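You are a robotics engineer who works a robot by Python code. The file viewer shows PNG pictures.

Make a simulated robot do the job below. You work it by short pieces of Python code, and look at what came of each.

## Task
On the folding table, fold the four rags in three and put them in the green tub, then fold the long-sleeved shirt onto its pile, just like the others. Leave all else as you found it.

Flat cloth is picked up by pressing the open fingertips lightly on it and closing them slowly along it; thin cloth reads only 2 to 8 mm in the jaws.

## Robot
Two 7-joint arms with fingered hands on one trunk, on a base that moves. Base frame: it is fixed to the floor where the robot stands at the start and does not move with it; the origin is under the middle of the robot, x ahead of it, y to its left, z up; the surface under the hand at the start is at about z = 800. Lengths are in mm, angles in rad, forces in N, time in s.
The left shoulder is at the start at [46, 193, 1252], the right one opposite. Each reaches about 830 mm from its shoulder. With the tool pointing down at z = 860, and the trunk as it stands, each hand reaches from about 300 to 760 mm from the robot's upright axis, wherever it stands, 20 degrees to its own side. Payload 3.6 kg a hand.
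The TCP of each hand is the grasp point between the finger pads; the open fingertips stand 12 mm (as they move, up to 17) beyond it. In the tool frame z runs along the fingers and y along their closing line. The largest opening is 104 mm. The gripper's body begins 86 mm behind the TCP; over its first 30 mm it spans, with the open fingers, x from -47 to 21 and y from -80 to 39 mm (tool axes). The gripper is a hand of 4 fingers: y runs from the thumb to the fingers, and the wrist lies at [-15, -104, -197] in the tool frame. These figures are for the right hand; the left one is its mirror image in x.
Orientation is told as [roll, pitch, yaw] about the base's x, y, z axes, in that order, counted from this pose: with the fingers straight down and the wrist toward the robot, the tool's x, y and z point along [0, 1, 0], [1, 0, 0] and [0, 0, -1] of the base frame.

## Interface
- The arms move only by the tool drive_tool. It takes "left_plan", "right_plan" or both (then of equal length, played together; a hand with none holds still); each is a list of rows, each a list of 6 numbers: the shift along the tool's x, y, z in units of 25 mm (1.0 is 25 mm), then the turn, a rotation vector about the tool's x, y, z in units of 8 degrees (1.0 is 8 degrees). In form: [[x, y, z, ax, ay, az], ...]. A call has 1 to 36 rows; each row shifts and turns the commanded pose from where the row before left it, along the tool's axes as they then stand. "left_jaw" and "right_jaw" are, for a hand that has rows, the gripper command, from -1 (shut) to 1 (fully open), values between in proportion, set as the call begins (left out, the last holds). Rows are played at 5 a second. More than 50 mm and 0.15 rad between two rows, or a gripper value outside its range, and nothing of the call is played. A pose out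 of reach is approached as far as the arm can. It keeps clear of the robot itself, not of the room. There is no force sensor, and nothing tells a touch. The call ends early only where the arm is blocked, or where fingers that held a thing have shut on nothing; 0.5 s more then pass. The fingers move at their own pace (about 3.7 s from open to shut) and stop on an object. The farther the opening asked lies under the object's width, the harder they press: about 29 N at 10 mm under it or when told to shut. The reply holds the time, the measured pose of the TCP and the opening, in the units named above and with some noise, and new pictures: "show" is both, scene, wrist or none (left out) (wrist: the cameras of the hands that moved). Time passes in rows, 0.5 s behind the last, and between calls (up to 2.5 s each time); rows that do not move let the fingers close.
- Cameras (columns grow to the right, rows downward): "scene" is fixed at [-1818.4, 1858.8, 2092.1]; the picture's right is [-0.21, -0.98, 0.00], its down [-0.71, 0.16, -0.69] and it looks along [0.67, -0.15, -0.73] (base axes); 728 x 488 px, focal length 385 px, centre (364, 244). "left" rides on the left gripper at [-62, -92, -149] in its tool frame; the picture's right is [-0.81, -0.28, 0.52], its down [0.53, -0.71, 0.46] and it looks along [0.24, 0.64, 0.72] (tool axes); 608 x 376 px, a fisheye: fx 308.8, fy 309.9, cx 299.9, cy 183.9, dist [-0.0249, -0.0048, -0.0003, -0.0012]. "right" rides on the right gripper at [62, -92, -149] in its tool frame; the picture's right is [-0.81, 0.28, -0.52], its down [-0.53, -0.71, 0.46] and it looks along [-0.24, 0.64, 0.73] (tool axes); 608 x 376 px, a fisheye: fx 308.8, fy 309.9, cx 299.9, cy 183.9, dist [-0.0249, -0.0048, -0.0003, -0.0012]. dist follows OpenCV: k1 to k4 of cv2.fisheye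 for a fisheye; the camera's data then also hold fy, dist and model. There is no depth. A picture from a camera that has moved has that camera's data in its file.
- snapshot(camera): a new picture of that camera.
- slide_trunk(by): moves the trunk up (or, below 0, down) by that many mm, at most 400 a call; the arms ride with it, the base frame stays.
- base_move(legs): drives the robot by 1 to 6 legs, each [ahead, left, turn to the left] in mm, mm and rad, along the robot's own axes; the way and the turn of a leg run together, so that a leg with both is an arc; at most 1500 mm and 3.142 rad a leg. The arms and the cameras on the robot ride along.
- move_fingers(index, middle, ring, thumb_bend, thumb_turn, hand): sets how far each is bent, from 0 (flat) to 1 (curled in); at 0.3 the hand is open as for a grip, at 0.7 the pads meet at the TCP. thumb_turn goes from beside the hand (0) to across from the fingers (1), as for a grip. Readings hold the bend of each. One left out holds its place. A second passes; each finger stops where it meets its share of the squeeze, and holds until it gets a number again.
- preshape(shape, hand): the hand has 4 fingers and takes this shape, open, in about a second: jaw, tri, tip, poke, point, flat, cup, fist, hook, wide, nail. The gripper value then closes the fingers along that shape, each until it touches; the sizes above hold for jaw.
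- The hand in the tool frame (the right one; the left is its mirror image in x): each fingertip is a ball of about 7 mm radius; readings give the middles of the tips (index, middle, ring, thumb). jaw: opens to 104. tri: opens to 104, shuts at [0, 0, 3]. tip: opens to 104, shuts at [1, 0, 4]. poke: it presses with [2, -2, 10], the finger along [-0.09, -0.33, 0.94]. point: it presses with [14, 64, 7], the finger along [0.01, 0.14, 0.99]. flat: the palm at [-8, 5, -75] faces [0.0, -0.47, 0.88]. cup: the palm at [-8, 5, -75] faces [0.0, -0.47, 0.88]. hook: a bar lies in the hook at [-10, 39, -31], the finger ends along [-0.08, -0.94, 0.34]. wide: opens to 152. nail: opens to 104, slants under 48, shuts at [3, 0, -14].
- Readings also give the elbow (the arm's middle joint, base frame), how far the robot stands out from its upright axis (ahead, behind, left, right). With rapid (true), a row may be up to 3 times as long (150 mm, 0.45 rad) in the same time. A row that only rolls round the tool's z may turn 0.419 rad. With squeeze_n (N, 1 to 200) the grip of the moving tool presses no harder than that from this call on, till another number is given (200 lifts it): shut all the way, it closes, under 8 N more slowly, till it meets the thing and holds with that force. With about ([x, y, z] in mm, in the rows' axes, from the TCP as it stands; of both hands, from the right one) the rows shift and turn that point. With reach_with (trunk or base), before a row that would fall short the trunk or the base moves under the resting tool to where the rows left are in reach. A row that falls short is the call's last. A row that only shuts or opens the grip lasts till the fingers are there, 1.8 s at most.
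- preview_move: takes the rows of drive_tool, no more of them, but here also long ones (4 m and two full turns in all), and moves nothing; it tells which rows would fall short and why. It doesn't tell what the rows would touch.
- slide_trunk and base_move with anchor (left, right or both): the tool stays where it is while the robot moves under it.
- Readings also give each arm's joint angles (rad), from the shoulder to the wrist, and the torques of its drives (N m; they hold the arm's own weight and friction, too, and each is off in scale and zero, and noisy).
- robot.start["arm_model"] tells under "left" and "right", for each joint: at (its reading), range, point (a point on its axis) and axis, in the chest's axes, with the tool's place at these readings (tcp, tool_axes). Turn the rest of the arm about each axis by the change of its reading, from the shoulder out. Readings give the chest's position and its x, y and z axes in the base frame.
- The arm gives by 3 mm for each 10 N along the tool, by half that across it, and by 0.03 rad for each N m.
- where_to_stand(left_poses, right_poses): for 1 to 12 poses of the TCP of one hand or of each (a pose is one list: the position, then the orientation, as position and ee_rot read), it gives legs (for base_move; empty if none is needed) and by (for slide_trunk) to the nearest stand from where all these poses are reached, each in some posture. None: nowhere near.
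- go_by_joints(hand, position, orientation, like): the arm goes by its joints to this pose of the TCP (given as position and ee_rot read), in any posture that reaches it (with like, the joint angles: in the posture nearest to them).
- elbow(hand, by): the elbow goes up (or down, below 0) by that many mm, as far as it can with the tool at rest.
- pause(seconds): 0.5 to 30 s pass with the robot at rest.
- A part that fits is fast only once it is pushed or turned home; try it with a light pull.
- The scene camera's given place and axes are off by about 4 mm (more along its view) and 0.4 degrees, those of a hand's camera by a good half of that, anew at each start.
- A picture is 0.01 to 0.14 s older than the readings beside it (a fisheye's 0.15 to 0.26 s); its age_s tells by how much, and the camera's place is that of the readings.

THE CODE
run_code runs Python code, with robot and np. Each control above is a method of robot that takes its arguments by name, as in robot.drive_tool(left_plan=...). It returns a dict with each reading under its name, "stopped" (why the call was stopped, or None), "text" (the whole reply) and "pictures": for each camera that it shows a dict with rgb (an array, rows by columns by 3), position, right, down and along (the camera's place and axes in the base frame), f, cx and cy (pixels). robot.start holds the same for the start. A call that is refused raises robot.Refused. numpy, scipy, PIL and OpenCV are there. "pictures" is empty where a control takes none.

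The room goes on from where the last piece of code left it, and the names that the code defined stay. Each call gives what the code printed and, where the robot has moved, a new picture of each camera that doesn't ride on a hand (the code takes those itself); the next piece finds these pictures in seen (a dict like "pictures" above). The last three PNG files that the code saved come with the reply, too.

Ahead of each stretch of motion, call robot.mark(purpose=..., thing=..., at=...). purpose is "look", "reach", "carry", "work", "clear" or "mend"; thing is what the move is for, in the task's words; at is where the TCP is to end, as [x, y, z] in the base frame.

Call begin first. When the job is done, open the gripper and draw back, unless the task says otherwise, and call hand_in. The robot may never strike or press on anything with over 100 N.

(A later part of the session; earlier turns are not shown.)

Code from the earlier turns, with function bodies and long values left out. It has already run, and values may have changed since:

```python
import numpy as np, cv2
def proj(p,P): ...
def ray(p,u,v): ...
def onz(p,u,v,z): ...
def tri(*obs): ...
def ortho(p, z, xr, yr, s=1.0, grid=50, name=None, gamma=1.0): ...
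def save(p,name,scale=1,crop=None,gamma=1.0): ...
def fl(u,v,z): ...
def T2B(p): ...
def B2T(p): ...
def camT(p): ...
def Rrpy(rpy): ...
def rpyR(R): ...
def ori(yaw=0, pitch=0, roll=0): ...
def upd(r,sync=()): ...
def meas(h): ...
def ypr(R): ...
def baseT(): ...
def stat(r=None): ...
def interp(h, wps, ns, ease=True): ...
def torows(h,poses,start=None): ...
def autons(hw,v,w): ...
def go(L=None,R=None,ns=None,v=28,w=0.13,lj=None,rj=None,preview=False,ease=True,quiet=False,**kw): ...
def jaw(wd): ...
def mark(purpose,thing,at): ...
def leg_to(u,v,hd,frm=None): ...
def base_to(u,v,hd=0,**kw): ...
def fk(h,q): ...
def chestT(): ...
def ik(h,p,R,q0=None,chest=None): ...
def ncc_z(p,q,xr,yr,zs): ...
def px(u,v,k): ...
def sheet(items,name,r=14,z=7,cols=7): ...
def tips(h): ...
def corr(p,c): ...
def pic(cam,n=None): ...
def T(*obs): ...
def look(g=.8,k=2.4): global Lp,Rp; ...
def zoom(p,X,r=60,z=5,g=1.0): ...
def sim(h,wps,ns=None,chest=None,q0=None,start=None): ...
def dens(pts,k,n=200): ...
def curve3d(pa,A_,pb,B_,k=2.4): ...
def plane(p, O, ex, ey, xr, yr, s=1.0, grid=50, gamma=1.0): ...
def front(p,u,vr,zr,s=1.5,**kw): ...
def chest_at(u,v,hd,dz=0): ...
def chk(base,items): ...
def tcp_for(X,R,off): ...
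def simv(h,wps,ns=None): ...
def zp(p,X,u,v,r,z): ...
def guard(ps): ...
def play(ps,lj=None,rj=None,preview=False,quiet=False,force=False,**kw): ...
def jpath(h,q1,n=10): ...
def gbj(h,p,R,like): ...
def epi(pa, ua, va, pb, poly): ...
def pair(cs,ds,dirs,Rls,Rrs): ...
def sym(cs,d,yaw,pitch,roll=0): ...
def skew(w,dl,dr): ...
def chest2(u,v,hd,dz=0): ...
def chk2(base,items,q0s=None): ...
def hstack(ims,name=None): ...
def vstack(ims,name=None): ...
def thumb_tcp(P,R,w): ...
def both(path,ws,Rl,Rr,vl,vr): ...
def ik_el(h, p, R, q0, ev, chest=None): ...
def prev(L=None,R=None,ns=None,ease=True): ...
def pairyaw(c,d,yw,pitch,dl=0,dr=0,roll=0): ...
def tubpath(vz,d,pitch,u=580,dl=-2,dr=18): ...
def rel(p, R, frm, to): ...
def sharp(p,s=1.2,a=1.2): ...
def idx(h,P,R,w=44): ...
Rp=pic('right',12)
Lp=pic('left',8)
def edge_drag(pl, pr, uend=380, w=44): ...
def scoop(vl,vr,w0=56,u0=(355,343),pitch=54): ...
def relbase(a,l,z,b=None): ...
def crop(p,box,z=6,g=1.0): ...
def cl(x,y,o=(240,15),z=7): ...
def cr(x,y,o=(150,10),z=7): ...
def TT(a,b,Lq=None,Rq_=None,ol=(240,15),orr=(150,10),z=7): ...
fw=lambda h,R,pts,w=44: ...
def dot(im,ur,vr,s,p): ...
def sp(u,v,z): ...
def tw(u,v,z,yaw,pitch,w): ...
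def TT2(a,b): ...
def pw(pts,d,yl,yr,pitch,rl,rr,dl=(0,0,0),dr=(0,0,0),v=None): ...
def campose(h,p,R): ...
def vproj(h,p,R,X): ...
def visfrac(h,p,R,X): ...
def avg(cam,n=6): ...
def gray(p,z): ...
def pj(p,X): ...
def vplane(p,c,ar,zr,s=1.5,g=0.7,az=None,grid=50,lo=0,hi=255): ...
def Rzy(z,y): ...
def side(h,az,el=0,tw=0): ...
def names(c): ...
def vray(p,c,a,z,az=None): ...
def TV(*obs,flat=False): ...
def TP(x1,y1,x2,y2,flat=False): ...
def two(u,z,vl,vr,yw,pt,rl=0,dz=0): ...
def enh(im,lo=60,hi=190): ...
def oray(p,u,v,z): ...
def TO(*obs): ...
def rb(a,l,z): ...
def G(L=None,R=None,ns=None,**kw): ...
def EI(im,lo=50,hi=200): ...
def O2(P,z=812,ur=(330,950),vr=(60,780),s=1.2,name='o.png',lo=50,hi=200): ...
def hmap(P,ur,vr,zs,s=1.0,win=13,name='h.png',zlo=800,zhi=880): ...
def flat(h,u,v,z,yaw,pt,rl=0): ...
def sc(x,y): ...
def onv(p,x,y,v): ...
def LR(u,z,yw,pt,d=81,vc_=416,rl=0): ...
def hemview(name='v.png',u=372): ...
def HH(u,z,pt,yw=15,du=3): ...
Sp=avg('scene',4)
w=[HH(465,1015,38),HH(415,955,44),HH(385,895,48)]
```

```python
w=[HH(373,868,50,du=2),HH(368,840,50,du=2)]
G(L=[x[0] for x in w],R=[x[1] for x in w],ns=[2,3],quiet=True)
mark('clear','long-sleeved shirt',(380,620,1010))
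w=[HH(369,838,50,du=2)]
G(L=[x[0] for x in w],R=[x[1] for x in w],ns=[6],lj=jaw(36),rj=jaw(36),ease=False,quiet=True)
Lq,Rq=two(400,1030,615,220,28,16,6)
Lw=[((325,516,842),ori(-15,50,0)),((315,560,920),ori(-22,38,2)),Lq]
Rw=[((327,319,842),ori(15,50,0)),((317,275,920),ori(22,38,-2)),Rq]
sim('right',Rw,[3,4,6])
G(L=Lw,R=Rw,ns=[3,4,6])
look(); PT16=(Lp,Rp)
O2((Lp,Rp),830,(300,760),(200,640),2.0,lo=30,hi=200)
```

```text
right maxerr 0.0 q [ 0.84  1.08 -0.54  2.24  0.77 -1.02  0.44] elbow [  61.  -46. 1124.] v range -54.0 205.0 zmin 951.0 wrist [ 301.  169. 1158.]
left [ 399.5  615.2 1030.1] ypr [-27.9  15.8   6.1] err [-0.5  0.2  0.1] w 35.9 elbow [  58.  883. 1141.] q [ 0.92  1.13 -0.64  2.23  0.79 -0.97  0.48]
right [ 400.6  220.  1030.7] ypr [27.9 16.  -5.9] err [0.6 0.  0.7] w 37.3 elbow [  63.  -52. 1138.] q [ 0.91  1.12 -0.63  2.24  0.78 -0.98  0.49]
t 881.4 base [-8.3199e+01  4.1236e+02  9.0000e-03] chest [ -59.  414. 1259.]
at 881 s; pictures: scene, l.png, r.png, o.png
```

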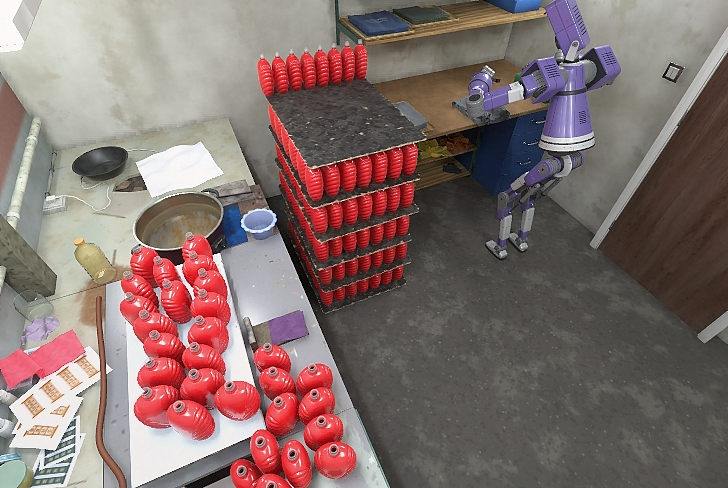

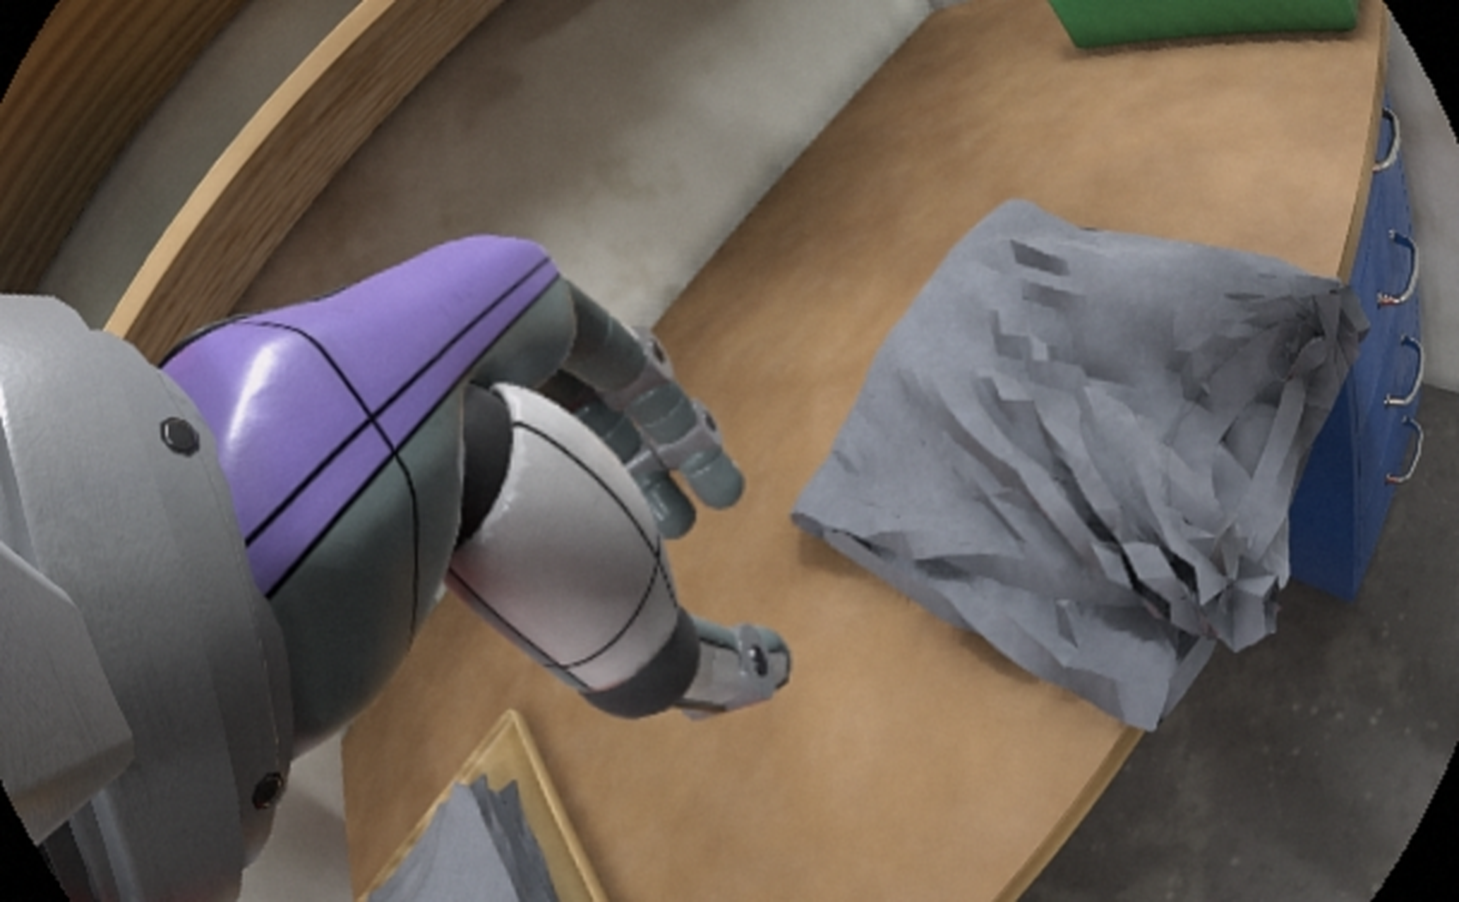

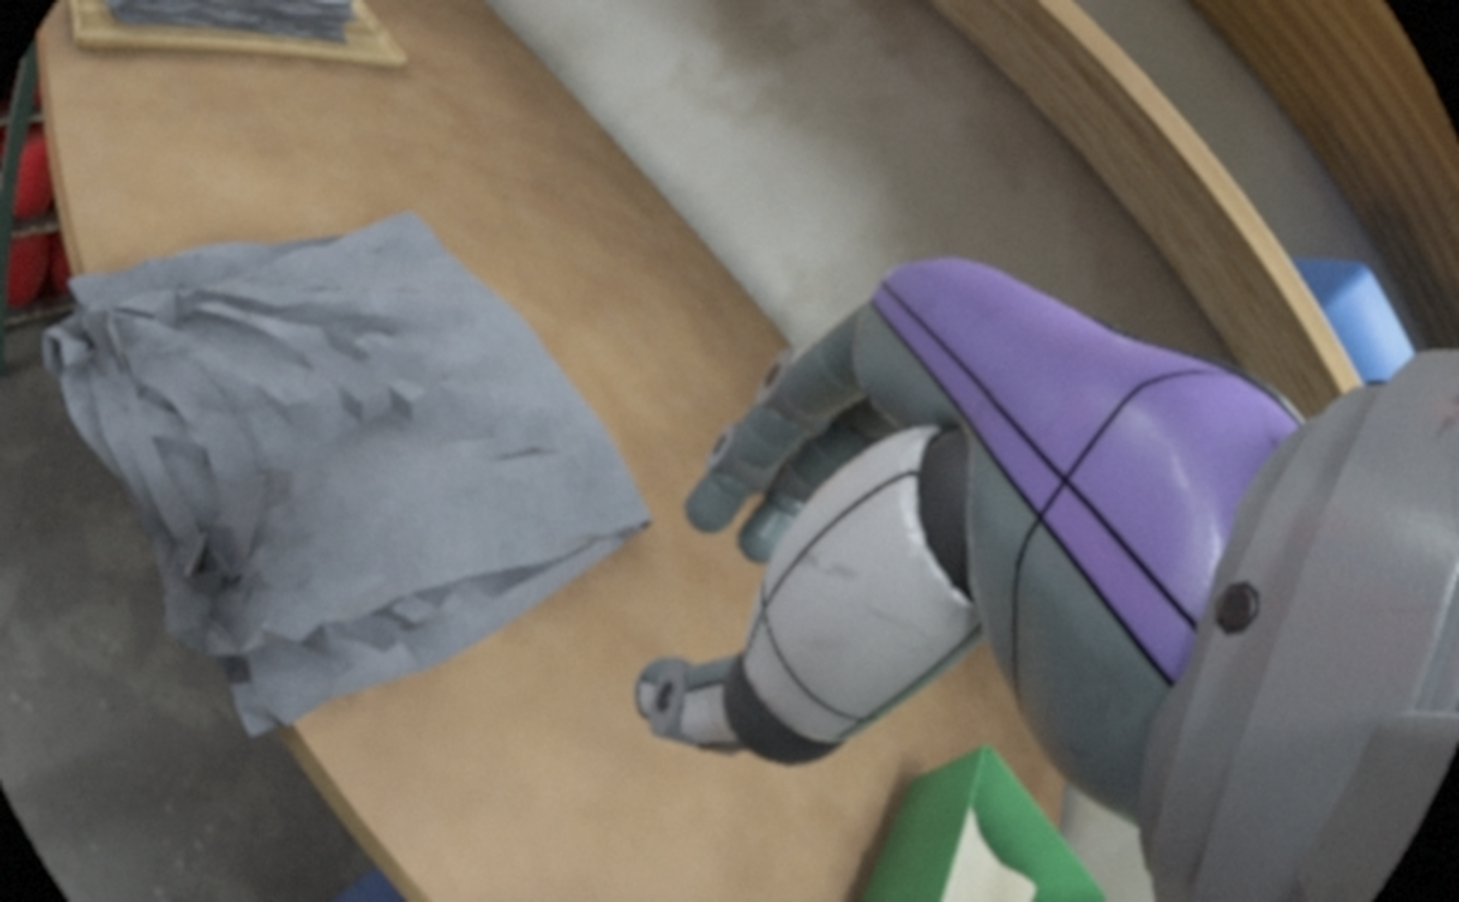

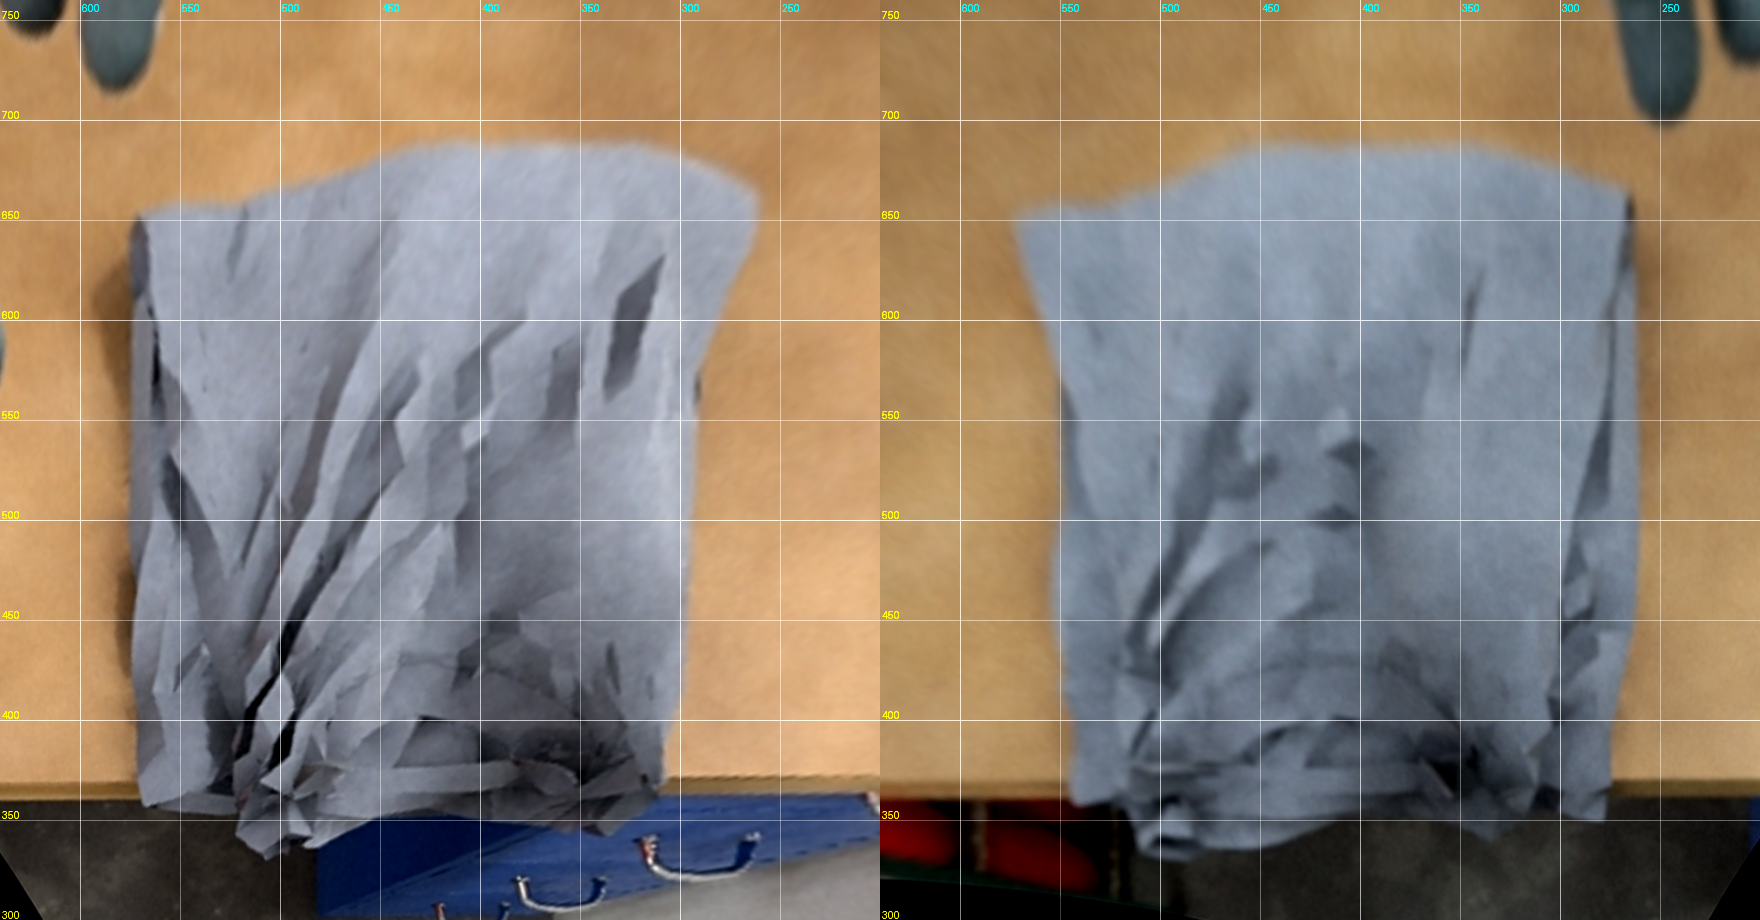

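```python
Sp=avg('scene',6)
for z in (1060,1100,1140):
    print(z,[onz(Sp,x/2,y/2,z).round(0)[:2] for x,y in ((537,193),(732,157),(851,271),(622,335))])
print('floor',onz(Sp,815/2,575/2,0).round(0),onz(Sp,655/2,630/2,0).round(0))
save(Sp,'s.png',5,crop=(240,20,520,330),gamma=0.8)
```

```text
1060 [array([ 729., 1807.]), array([ 727., 1197.]), array([  15., 1192.]), array([ -15., 1804.])]
1100 [array([ 646., 1821.]), array([ 644., 1235.]), array([ -41., 1230.]), array([ -69., 1818.])]
1140 [array([ 562., 1836.]), array([ 561., 1274.]), array([ -96., 1268.]), array([-124., 1833.])]
floor [-124. 1259.    0.] [-110. 1828.    0.]
at 881 s; pictures: s.png
```

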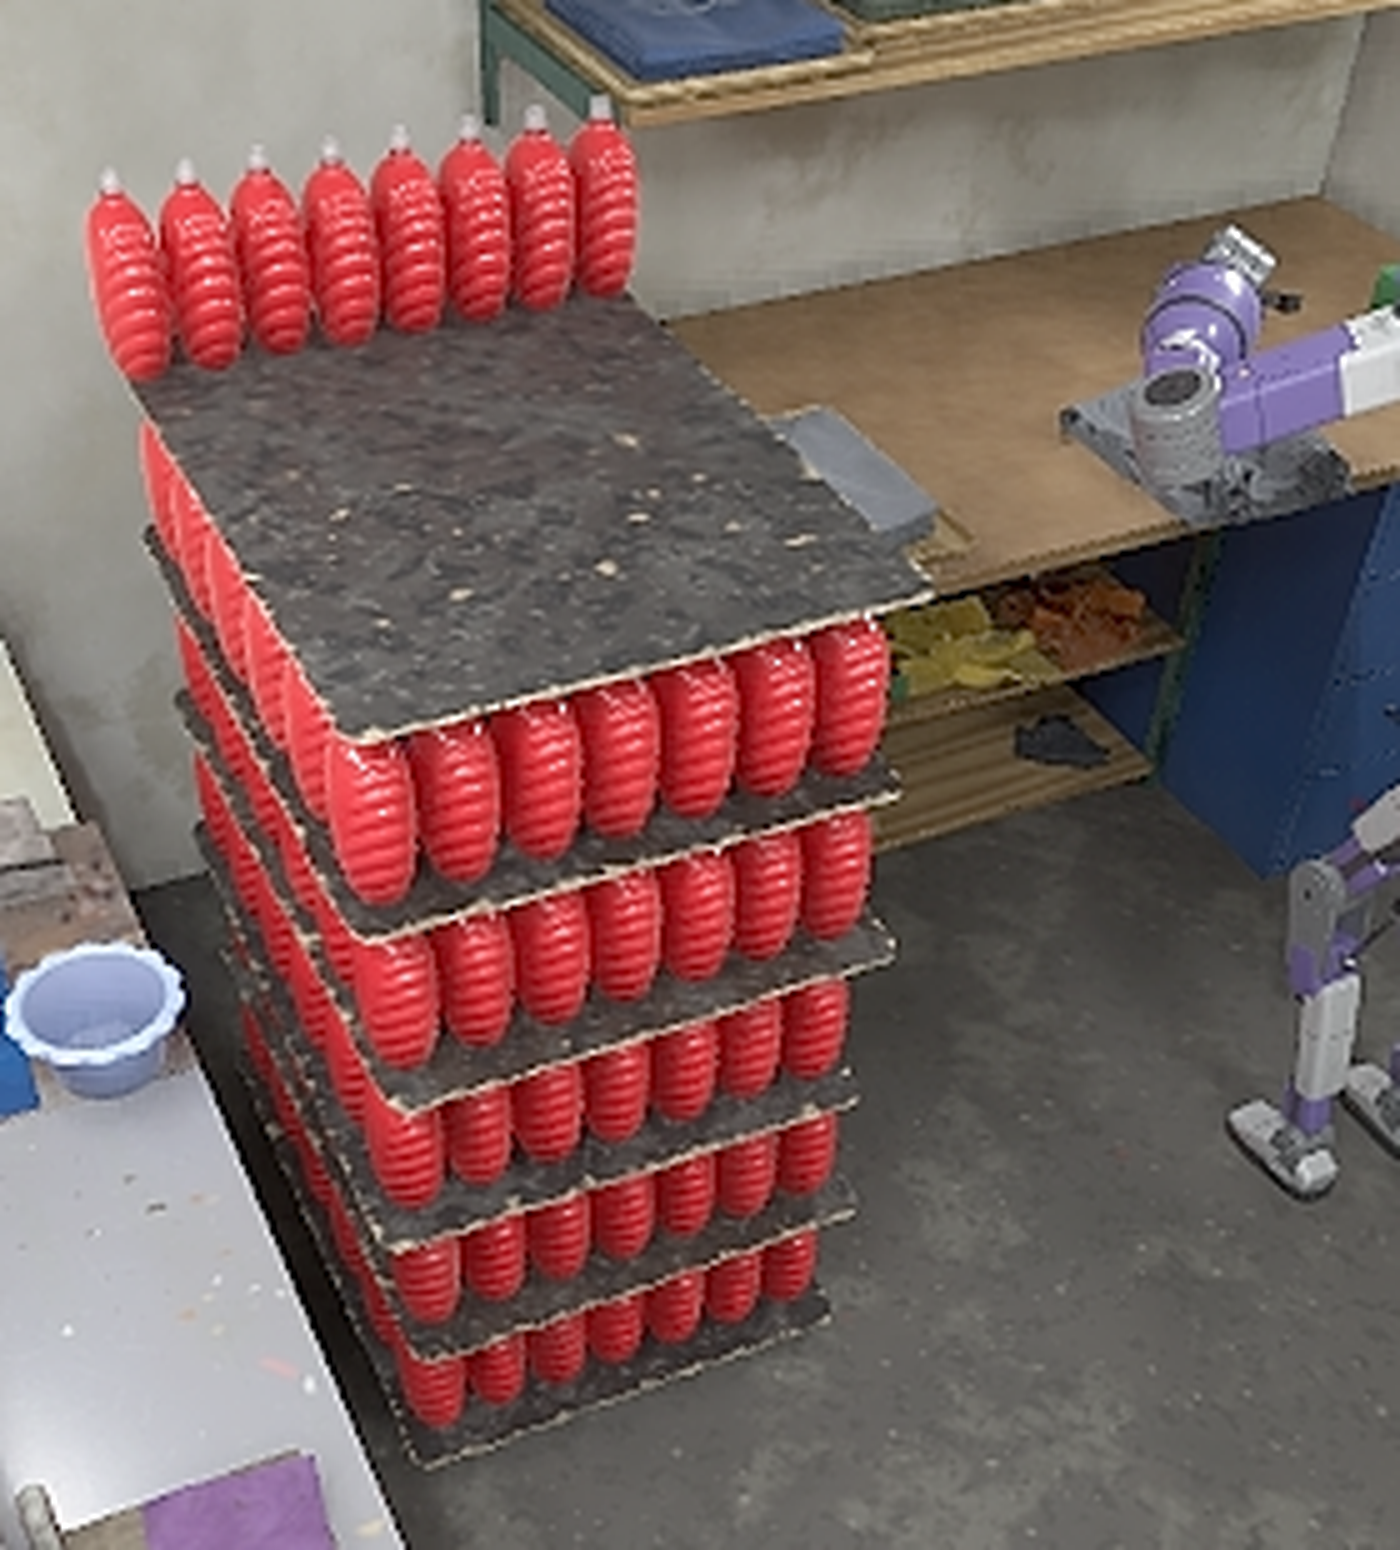

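```python
import time, inspect
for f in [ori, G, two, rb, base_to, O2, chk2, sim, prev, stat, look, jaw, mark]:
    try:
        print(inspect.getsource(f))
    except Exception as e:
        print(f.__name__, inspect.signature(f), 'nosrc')
look()
im = O2((Lp,Rp), 830, (280,760), (180,660), 1.5)
print(type(im))
```

```text
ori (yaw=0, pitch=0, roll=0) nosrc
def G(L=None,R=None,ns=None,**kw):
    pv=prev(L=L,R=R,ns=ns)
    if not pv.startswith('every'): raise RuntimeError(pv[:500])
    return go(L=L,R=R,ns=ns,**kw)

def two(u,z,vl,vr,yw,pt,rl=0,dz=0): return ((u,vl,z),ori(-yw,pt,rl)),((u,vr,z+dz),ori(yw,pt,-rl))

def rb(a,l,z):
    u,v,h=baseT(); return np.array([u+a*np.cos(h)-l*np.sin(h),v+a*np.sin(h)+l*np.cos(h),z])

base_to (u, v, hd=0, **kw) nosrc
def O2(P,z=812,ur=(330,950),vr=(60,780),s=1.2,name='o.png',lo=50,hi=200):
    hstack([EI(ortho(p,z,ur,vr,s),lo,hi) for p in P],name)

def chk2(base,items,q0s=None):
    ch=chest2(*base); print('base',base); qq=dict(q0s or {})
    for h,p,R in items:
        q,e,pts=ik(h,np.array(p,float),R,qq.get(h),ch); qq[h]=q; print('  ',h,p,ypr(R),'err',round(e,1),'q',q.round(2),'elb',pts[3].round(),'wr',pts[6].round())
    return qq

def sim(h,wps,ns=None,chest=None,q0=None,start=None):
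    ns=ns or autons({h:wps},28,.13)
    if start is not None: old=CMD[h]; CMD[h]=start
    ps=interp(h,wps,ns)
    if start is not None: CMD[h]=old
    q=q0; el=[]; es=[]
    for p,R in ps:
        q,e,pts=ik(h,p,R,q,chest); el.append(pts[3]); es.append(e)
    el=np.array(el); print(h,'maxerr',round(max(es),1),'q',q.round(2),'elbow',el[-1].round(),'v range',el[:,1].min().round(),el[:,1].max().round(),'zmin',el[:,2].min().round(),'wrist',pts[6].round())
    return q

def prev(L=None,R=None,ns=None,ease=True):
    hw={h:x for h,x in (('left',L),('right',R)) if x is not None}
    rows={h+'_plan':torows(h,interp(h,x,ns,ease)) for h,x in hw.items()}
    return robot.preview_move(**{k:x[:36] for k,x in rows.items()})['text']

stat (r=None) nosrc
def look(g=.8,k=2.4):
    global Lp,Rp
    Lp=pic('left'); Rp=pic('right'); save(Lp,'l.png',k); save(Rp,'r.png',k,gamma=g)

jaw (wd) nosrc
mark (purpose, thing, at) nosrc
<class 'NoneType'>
at 881 s; pictures: l.png, r.png, o.png
```

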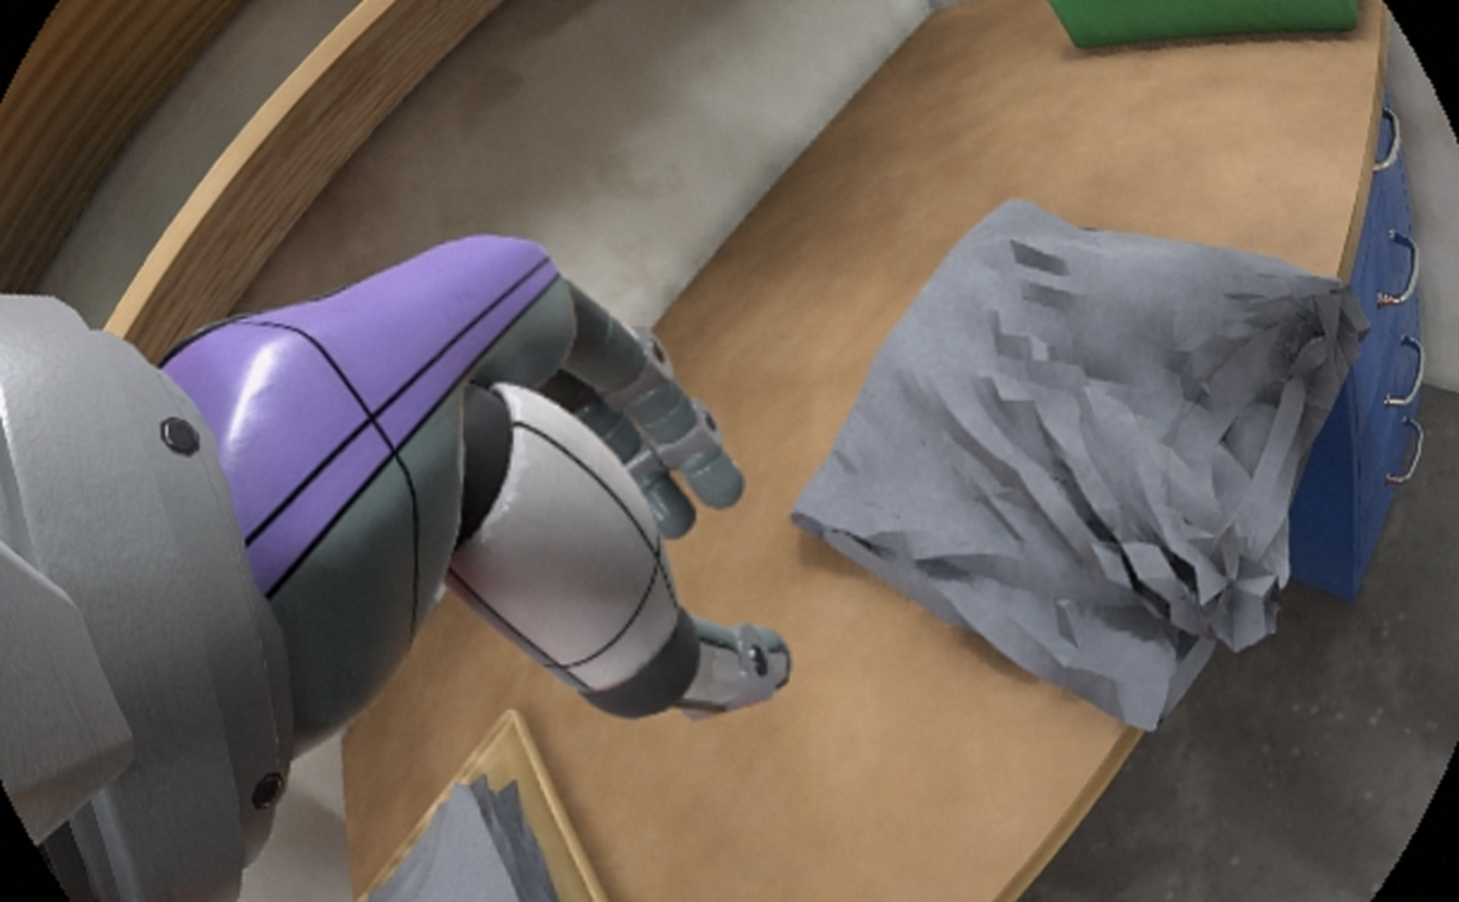

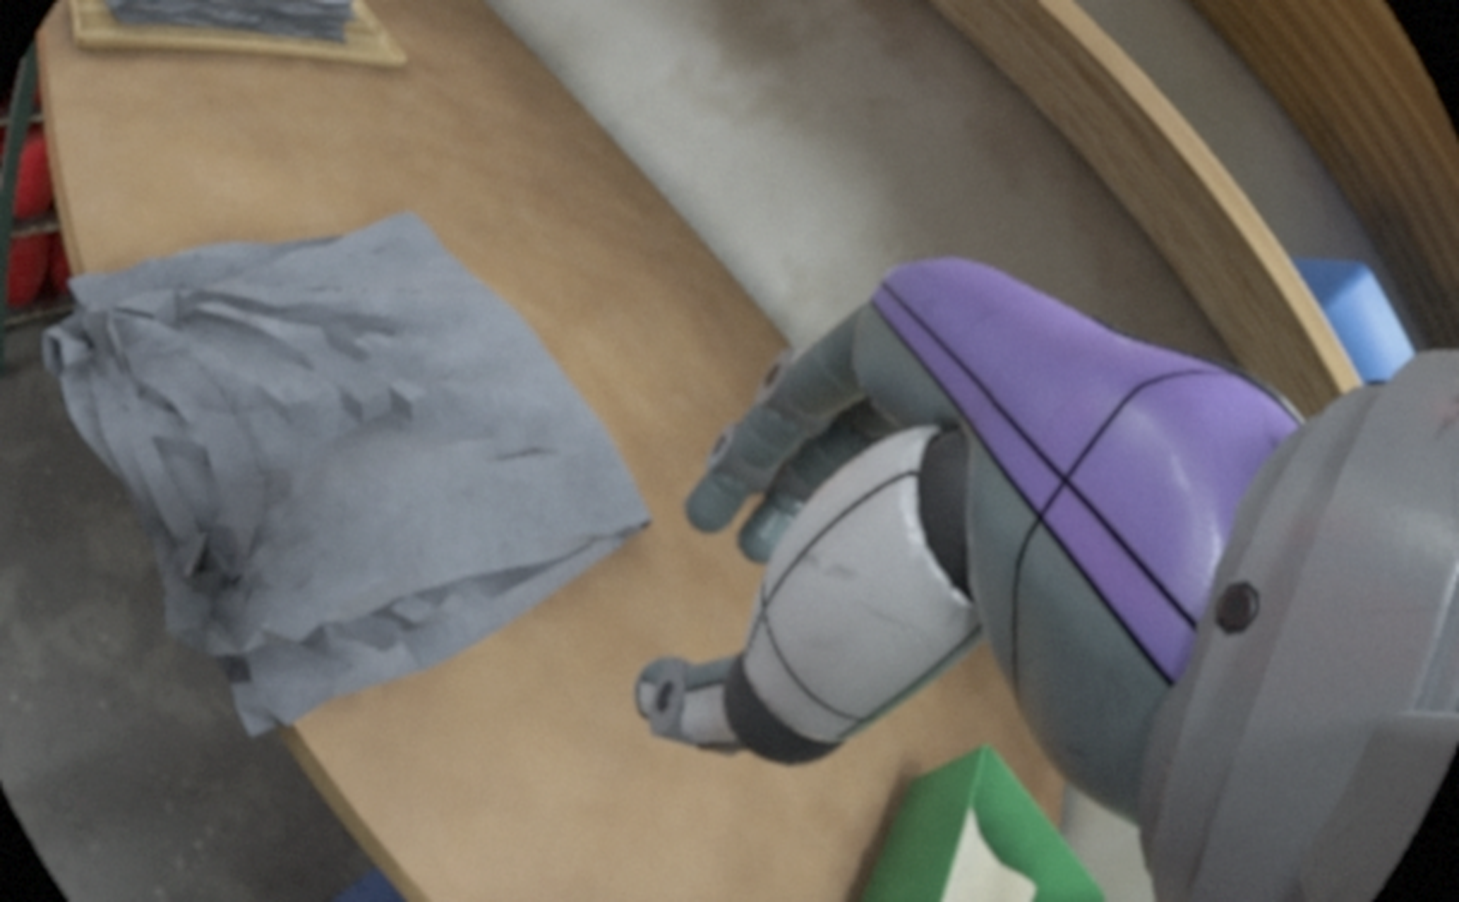

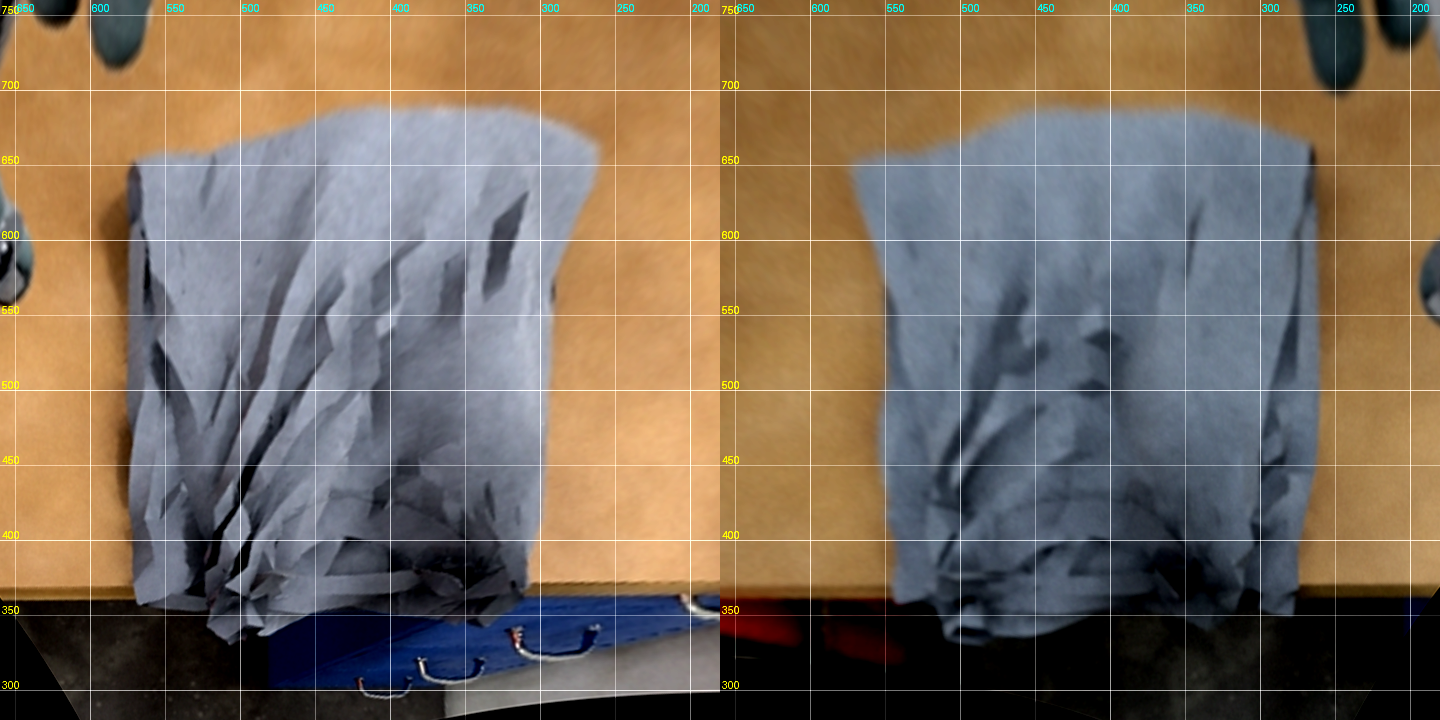

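```python
def hold(c,phi,pt,lag=0,half=85,sp=15,rl=0):
    c=np.array(c,float); a=np.radians(phi); d=np.array([-np.sin(a),np.cos(a),0])
    return (c+half*d,ori(phi-sp-lag,pt,rl)),(c-half*d,ori(phi+sp-lag,pt,-rl))
def items(*hs):
    o=[]
    for L,R in hs: o+= [('left',L[0].round(),L[1]),('right',R[0].round(),R[1])]
    return o
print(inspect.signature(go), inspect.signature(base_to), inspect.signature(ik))
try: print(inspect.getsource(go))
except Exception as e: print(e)
q=chk2((130,417,0,0),items(hold((643,417,820),0,-8),hold((613,417,816),0,-8),hold((600,417,1150),0,22)))
for b in [(130,300,40,0),(130,250,45,0),(150,330,45,0)]:
    chk2(b,items(hold((545,780,1140),90,25,12),hold((545,640,1000),90,35,12),hold((545,510,835),90,45,12)),q)
```

```text
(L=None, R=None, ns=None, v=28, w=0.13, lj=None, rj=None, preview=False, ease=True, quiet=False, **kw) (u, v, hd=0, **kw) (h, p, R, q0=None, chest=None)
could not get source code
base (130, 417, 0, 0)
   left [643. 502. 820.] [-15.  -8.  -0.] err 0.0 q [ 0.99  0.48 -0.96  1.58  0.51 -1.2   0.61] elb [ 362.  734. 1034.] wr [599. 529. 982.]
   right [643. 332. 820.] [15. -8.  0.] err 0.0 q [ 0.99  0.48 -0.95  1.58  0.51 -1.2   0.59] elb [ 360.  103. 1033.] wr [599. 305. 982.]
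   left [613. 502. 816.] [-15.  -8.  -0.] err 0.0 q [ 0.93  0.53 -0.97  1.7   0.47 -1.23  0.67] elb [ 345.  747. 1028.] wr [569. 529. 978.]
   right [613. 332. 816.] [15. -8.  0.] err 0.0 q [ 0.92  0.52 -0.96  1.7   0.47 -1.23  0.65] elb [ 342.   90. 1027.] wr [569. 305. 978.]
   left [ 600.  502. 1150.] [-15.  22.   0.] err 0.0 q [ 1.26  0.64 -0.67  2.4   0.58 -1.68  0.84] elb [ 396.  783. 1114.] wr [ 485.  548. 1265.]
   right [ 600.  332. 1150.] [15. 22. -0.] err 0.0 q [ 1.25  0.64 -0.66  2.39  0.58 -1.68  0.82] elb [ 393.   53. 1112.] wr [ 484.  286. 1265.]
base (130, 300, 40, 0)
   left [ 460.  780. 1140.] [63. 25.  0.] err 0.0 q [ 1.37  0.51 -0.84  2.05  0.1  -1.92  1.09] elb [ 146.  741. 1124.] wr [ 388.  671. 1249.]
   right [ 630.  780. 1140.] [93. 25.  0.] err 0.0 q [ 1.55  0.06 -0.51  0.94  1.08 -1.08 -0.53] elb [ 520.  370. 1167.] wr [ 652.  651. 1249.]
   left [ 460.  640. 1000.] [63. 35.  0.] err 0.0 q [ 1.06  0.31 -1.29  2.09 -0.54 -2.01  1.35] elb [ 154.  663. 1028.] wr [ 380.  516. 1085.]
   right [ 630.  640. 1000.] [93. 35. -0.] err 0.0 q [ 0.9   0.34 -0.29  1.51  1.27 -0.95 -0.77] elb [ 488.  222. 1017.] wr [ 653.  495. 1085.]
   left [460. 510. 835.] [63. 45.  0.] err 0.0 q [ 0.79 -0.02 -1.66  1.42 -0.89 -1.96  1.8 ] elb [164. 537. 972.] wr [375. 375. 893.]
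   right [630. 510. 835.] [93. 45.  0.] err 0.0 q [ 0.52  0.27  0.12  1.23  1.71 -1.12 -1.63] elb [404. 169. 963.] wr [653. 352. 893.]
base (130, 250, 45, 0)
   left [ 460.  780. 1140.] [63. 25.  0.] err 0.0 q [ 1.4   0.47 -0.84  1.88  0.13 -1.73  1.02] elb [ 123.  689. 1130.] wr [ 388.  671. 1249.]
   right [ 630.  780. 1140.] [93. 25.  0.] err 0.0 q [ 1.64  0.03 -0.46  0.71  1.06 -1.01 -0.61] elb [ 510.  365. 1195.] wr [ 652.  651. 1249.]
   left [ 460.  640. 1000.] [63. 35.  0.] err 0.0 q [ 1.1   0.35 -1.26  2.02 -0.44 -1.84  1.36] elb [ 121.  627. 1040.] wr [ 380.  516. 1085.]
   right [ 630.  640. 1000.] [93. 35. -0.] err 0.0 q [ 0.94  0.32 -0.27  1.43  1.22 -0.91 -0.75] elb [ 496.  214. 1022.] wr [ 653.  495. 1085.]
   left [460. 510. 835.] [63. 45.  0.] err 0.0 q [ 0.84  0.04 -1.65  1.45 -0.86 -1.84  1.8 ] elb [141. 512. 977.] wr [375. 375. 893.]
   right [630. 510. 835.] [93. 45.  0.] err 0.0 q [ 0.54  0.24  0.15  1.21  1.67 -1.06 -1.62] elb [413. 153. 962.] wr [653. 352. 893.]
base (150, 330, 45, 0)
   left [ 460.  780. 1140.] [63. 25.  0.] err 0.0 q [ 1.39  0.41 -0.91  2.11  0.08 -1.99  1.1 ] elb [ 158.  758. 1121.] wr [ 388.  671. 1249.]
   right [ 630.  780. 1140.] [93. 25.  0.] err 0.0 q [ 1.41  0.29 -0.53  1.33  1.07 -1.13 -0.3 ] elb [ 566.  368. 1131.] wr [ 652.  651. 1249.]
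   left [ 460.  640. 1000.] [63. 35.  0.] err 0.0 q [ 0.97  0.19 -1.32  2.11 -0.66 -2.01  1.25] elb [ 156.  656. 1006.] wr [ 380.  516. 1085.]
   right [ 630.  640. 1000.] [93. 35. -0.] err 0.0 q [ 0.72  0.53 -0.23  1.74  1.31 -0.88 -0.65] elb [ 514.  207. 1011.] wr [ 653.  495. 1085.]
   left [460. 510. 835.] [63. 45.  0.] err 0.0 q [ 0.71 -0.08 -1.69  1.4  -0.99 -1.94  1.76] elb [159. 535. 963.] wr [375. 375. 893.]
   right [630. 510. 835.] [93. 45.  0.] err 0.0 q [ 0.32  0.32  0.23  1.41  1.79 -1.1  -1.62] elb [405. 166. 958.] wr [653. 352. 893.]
at 881 s; pictures: none, as the robot has not moved
```

```python
print(robot.start['text'][:3000])
res=[]
for bu in (60,130):
  for bv in (100,170,240):
    for hd in (45,60,75):
      ch=chest2(bu,bv,hd,0)
      for lag in (12,22):
        qq=dict(q); m6=[];es=[];ev=[]
        for L,R in (hold((545,770,1140),90,25,lag),hold((545,640,1000),90,32,lag),hold((545,500,835),90,42,lag)):
            for h,(p,Rm) in (('left',L),('right',R)):
                qq[h],e,pts=ik(h,p,Rm,qq[h],ch); m6.append(qq[h][5]); es.append(e)
                if h=='right': ev.append(pts[3][1])
        print((bu,bv,hd),lag,'err',np.round(es),'q6',np.round(m6,2),'relbv',round(min(ev)))
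```

```text
time_s: 0.0
left_position: [392.6, 429.6, 1015.2]
left_ee_rot: [-0.002, 0.003, 0.0]
left_gripper_width: 103.7
left_shape: jaw
left_bend: [0.3, 0.3, 0.3, 0.3, 0.97]
left_fingertips: [[-6.8, 58.5, 3.4], [10.7, 58.8, 3.4], [28.3, 59.4, 0.5], [-0.3, -58.7, 2.0]]
left_joint angles: [0.169, 0.892, 0.578, 2.089, 1.011, -1.511, 0.089]
left_joint torques: [6.4, 8.92, 4.12, 2.98, -0.02, 0.48, 0.1]
left_elbow: [39.0, 445.0, 1067.0]
right_position: [477.8, 79.4, 1059.5]
right_ee_rot: [0.0, 0.0, 0.0]
right_gripper_width: 103.7
right_shape: jaw
right_bend: [0.3, 0.3, 0.3, 0.3, 0.97]
right_fingertips: [[6.2, 57.6, 4.0], [-10.7, 58.9, 4.8], [-27.6, 58.9, -0.3], [-0.1, -58.9, 1.6]]
right_joint angles: [1.307, -0.016, -0.927, 1.812, 0.274, -2.009, 1.021]
right_joint torques: [13.84, -2.68, 4.99, 2.27, -0.39, 0.43, 0.03]
right_elbow: [312.0, -164.0, 1090.0]
trunk travel left (down, up): [-477.0, 59.0]
robot x, y, heading: [3.8, 1.7, 0.001]
stands out: [550.0, 260.0, 520.0, 260.0]
chest position: [26.8, -0.0, 1258.4]
chest axes: [[0.9436, 0.0, -0.331], [0.0, 1.0, 0.0], [0.331, 0.0, 0.9436]]
(60, 100, 45) 12 err [  0. 145.   0.  41.   0.  22.] q6 [-1.21 -0.55 -1.35 -0.75 -1.41 -1.01] relbv 146
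(60, 100, 45) 22 err [  0. 128.   0.  16.   0.   2.] q6 [-1.1  -0.46 -1.16 -0.61 -1.19 -0.85] relbv 144
(60, 100, 60) 12 err [ 0. 90.  0.  8.  0. 13.] q6 [-0.93 -0.67 -1.19 -0.84 -1.25 -1.09] relbv 175
(60, 100, 60) 22 err [ 0. 71.  0. 35.  0. 40.] q6 [-0.86 -0.59 -1.01 -0.71 -1.03 -1.01] relbv 177
(60, 100, 75) 12 err [49. 40.  0. 49. 17. 38.] q6 [-0.63 -0.83 -0.98 -1.01 -1.04 -1.24] relbv 206
(60, 100, 75) 22 err [41. 20.  0. 78.  0. 66.] q6 [-0.5  -0.73 -0.83 -0.89 -1.04 -1.16] relbv 209
(60, 170, 45) 12 err [ 0. 83.  0.  8.  0.  7.] q6 [-1.43 -0.73 -1.54 -0.89 -1.58 -1.13] relbv 183
(60, 170, 45) 22 err [ 0. 63.  0. 36.  0. 35.] q6 [-1.31 -0.64 -1.36 -0.77 -1.38 -1.05] relbv 185
(60, 170, 60) 12 err [ 0. 30.  0. 54.  0. 38.] q6 [-1.24 -0.87 -1.39 -1.06 -1.42 -1.27] relbv 215
(60, 170, 60) 22 err [ 0.  9.  0. 84.  0. 66.] q6 [-1.13 -0.78 -1.21 -0.94 -1.23 -1.2 ] relbv 218
(60, 170, 75) 12 err [ 7.  0.  0.  0. 18.  0.] q6 [-0.86 -1.05 -1.22 -0.97 -1.16 -1.11] relbv 164
(60, 170, 75) 22 err [0. 0. 0. 0. 0. 0.] q6 [-0.86 -0.95 -1.04 -0.7  -1.07 -0.86] relbv 140
(60, 240, 45) 12 err [ 0. 26.  0. 51.  0. 29.] q6 [-1.63 -0.92 -1.73 -1.1  -1.72 -1.3 ] relbv 223
(60, 240, 45) 22 err [ 0.  4.  0. 81.  0. 57.] q6 [-1.5  -0.82 -1.55 -0.99 -1.55 -1.23] relbv 228
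(60, 240, 60) 12 err [0. 0. 0. 0. 0. 0.] q6 [-1.46 -1.09 -1.58 -1.   -1.56 -1.15] relbv 174
(60, 240, 60) 22 err [0. 0. 0. 0. 0. 0.] q6 [-1.34 -0.99 -1.4  -0.73 -1.41 -0.9 ] relbv 150
(60, 240, 75) 12 err [ 0.  0.  0.  0. 27.  0.] q6 [-1.24 -1.15 -1.41 -1.06 -1.22 -1.24] relbv 197
(60, 240, 75) 22 err [0. 0. 0. 0. 0. 0.] q6 [-1.14 -1.03 -1.24 -0.82 -1.25 -1.01] relbv 179
(130, 100, 45) 12 err [  0. 104.   0.   6.   0.  24.] q6 [-1.33 -0.58 -1.41 -0.72 -1.47 -1.02] relbv 155
(130, 100, 45) 22 err [ 0. 88.  0. 30.  0. 50.] q6 [-1.2  -0.5  -1.21 -0.58 -1.2  -0.93] relbv 157
(130, 100, 60) 12 err [ 0. 48.  0. 57.  0. 60.] q6 [-1.16 -0.72 -1.28 -0.89 -1.33 -1.17] relbv 186
(130, 100, 60) 22 err [ 0. 31.  0. 84.  0. 86.] q6 [-1.05 -0.64 -1.09 -0.76 -1.06 -1.1 ] relbv 187
(130, 100, 75) 12 err [0. 0. 0. 0. 0. 0.] q6 [-0.87 -0.89 -1.11 -0.82 -1.17 -0.89] relbv 105
(130, 100, 75) 22 err [0. 0. 0. 0. 0. 0.] q6 [-0.8  -0.85 -0.93 -0.64 -0.88  0.24] relbv 42
(130, 170, 45) 12 err [ 0. 39.  0. 59.  0. 55.] q6 [-1.53 -0.77 -1.61 -0.95 -1.66 -1.22] relbv 196
(130, 170, 45) 22 err [ 0. 20.  0. 88.  0. 82.] q6 [-1.39 -0.69 -1.41 -0.83 -1.42 -1.14] relbv 197
(130, 170, 60) 12 err [0. 0. 0. 0. 0. 0.] q6 [-1.39 -0.96 -1.48 -0.85 -1.52 -0.92] relbv 114
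(130, 170, 60) 22 err [0. 0. 0. 0. 0. 0.] q6 [-1.26 -0.89 -1.28 -0.67 -1.28  0.28] relbv 49
(130, 170, 75) 12 err [0. 0. 0. 0. 0. 0.] q6 [-1.19 -1.04 -1.32 -0.81 -1.37 -0.95] relbv 121
(130, 170, 75) 22 err [0. 0. 0. 0. 0. 0.] q6 [-1.08 -0.98 -1.13 -0.63 -1.13  0.32] relbv 54
(130, 240, 45) 12 err [0. 0. 0. 0. 0. 0.] q6 [-1.73 -1.01 -1.82 -0.93 -1.83 -1.02] relbv 137
(130, 240, 45) 22 err [0. 0. 0. 0. 0. 0.] q6 [-1.58 -0.93 -1.62 -0.72 -1.62 -0.76] relbv 113
(130, 240, 60) 12 err [0. 0. 0. 0. 0. 0.] q6 [-1.59 -1.08 -1.68 -0.84 -1.69 -0.99] relbv 131
(130, 240, 60) 22 err [0. 0. 0. 0. 0. 0.] q6 [-1.45 -1.02 -1.48 -0.62 -1.49  0.37] relbv 64
(130, 240, 75) 12 err [0. 0. 0. 0. 0. 0.] q6 [-1.42 -1.11 -1.53 -0.92 -1.55 -1.11] relbv 160
(130, 240, 75) 22 err [0. 0. 0. 0. 0. 0.] q6 [-1.29 -1.04 -1.33 -0.71 -1.34 -0.89] relbv 146
at 881 s; pictures: none, as the robot has not moved
```

```python
S=avg('scene',4)
save(S,'s.png',2)
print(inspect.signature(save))
r=robot.snapshot(camera='scene'); print(r['text'][:1500])
```

```text
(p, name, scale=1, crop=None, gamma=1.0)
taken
at 881 s; pictures: s.png
```

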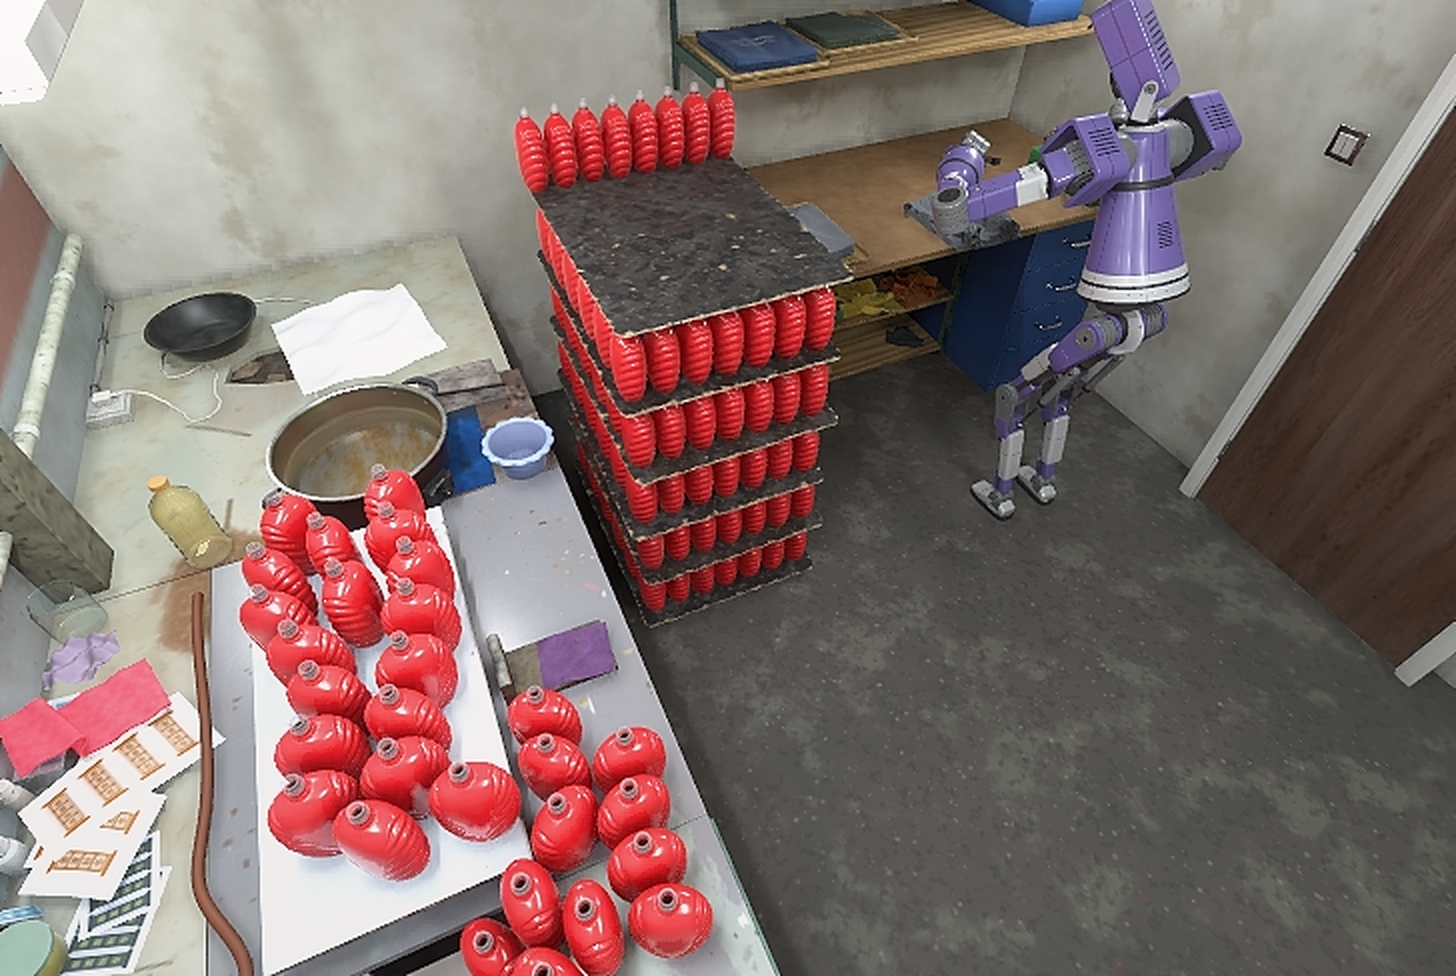

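```python
mark('reach','long-sleeved shirt',(643,502,820))
r=base_to(125,417,0)
print(baseT()); stat()
look()
O2((Lp,Rp), 840, (450,760), (200,640), 1.6)
```

```text
left [ 613.5  614.6 1029.8] ypr [-28.4  15.9   6.1] err [0. 0. 0.] w 35.9 elbow [ 272.  885. 1141.] q [ 0.92  1.13 -0.64  2.23  0.79 -0.97  0.48]
right [ 610.1  219.9 1029.9] ypr [27.4 16.  -6. ] err [0. 0. 0.] w 37.3 elbow [ 270.  -49. 1138.] q [ 0.9   1.12 -0.63  2.24  0.77 -0.99  0.49]
t 883.4 base [ 1.23211e+02  4.19090e+02 -1.00000e-02] chest [ 152.  418. 1259.]
[ 1.23210895e+02  4.19090116e+02 -1.00000000e-02]
left [ 613.5  614.6 1029.8] ypr [-28.4  15.9   6.1] err [0. 0. 0.] w 35.9 elbow [ 272.  885. 1141.] q [ 0.92  1.13 -0.64  2.23  0.79 -0.97  0.48]
right [ 610.1  219.9 1029.9] ypr [27.4 16.  -6. ] err [0. 0. 0.] w 37.3 elbow [ 270.  -49. 1138.] q [ 0.9   1.12 -0.63  2.24  0.77 -0.99  0.49]
t 883.4 base [ 1.23211e+02  4.19090e+02 -1.00000e-02] chest [ 152.  418. 1259.]
at 883 s; pictures: scene, l.png, r.png, o.png
```

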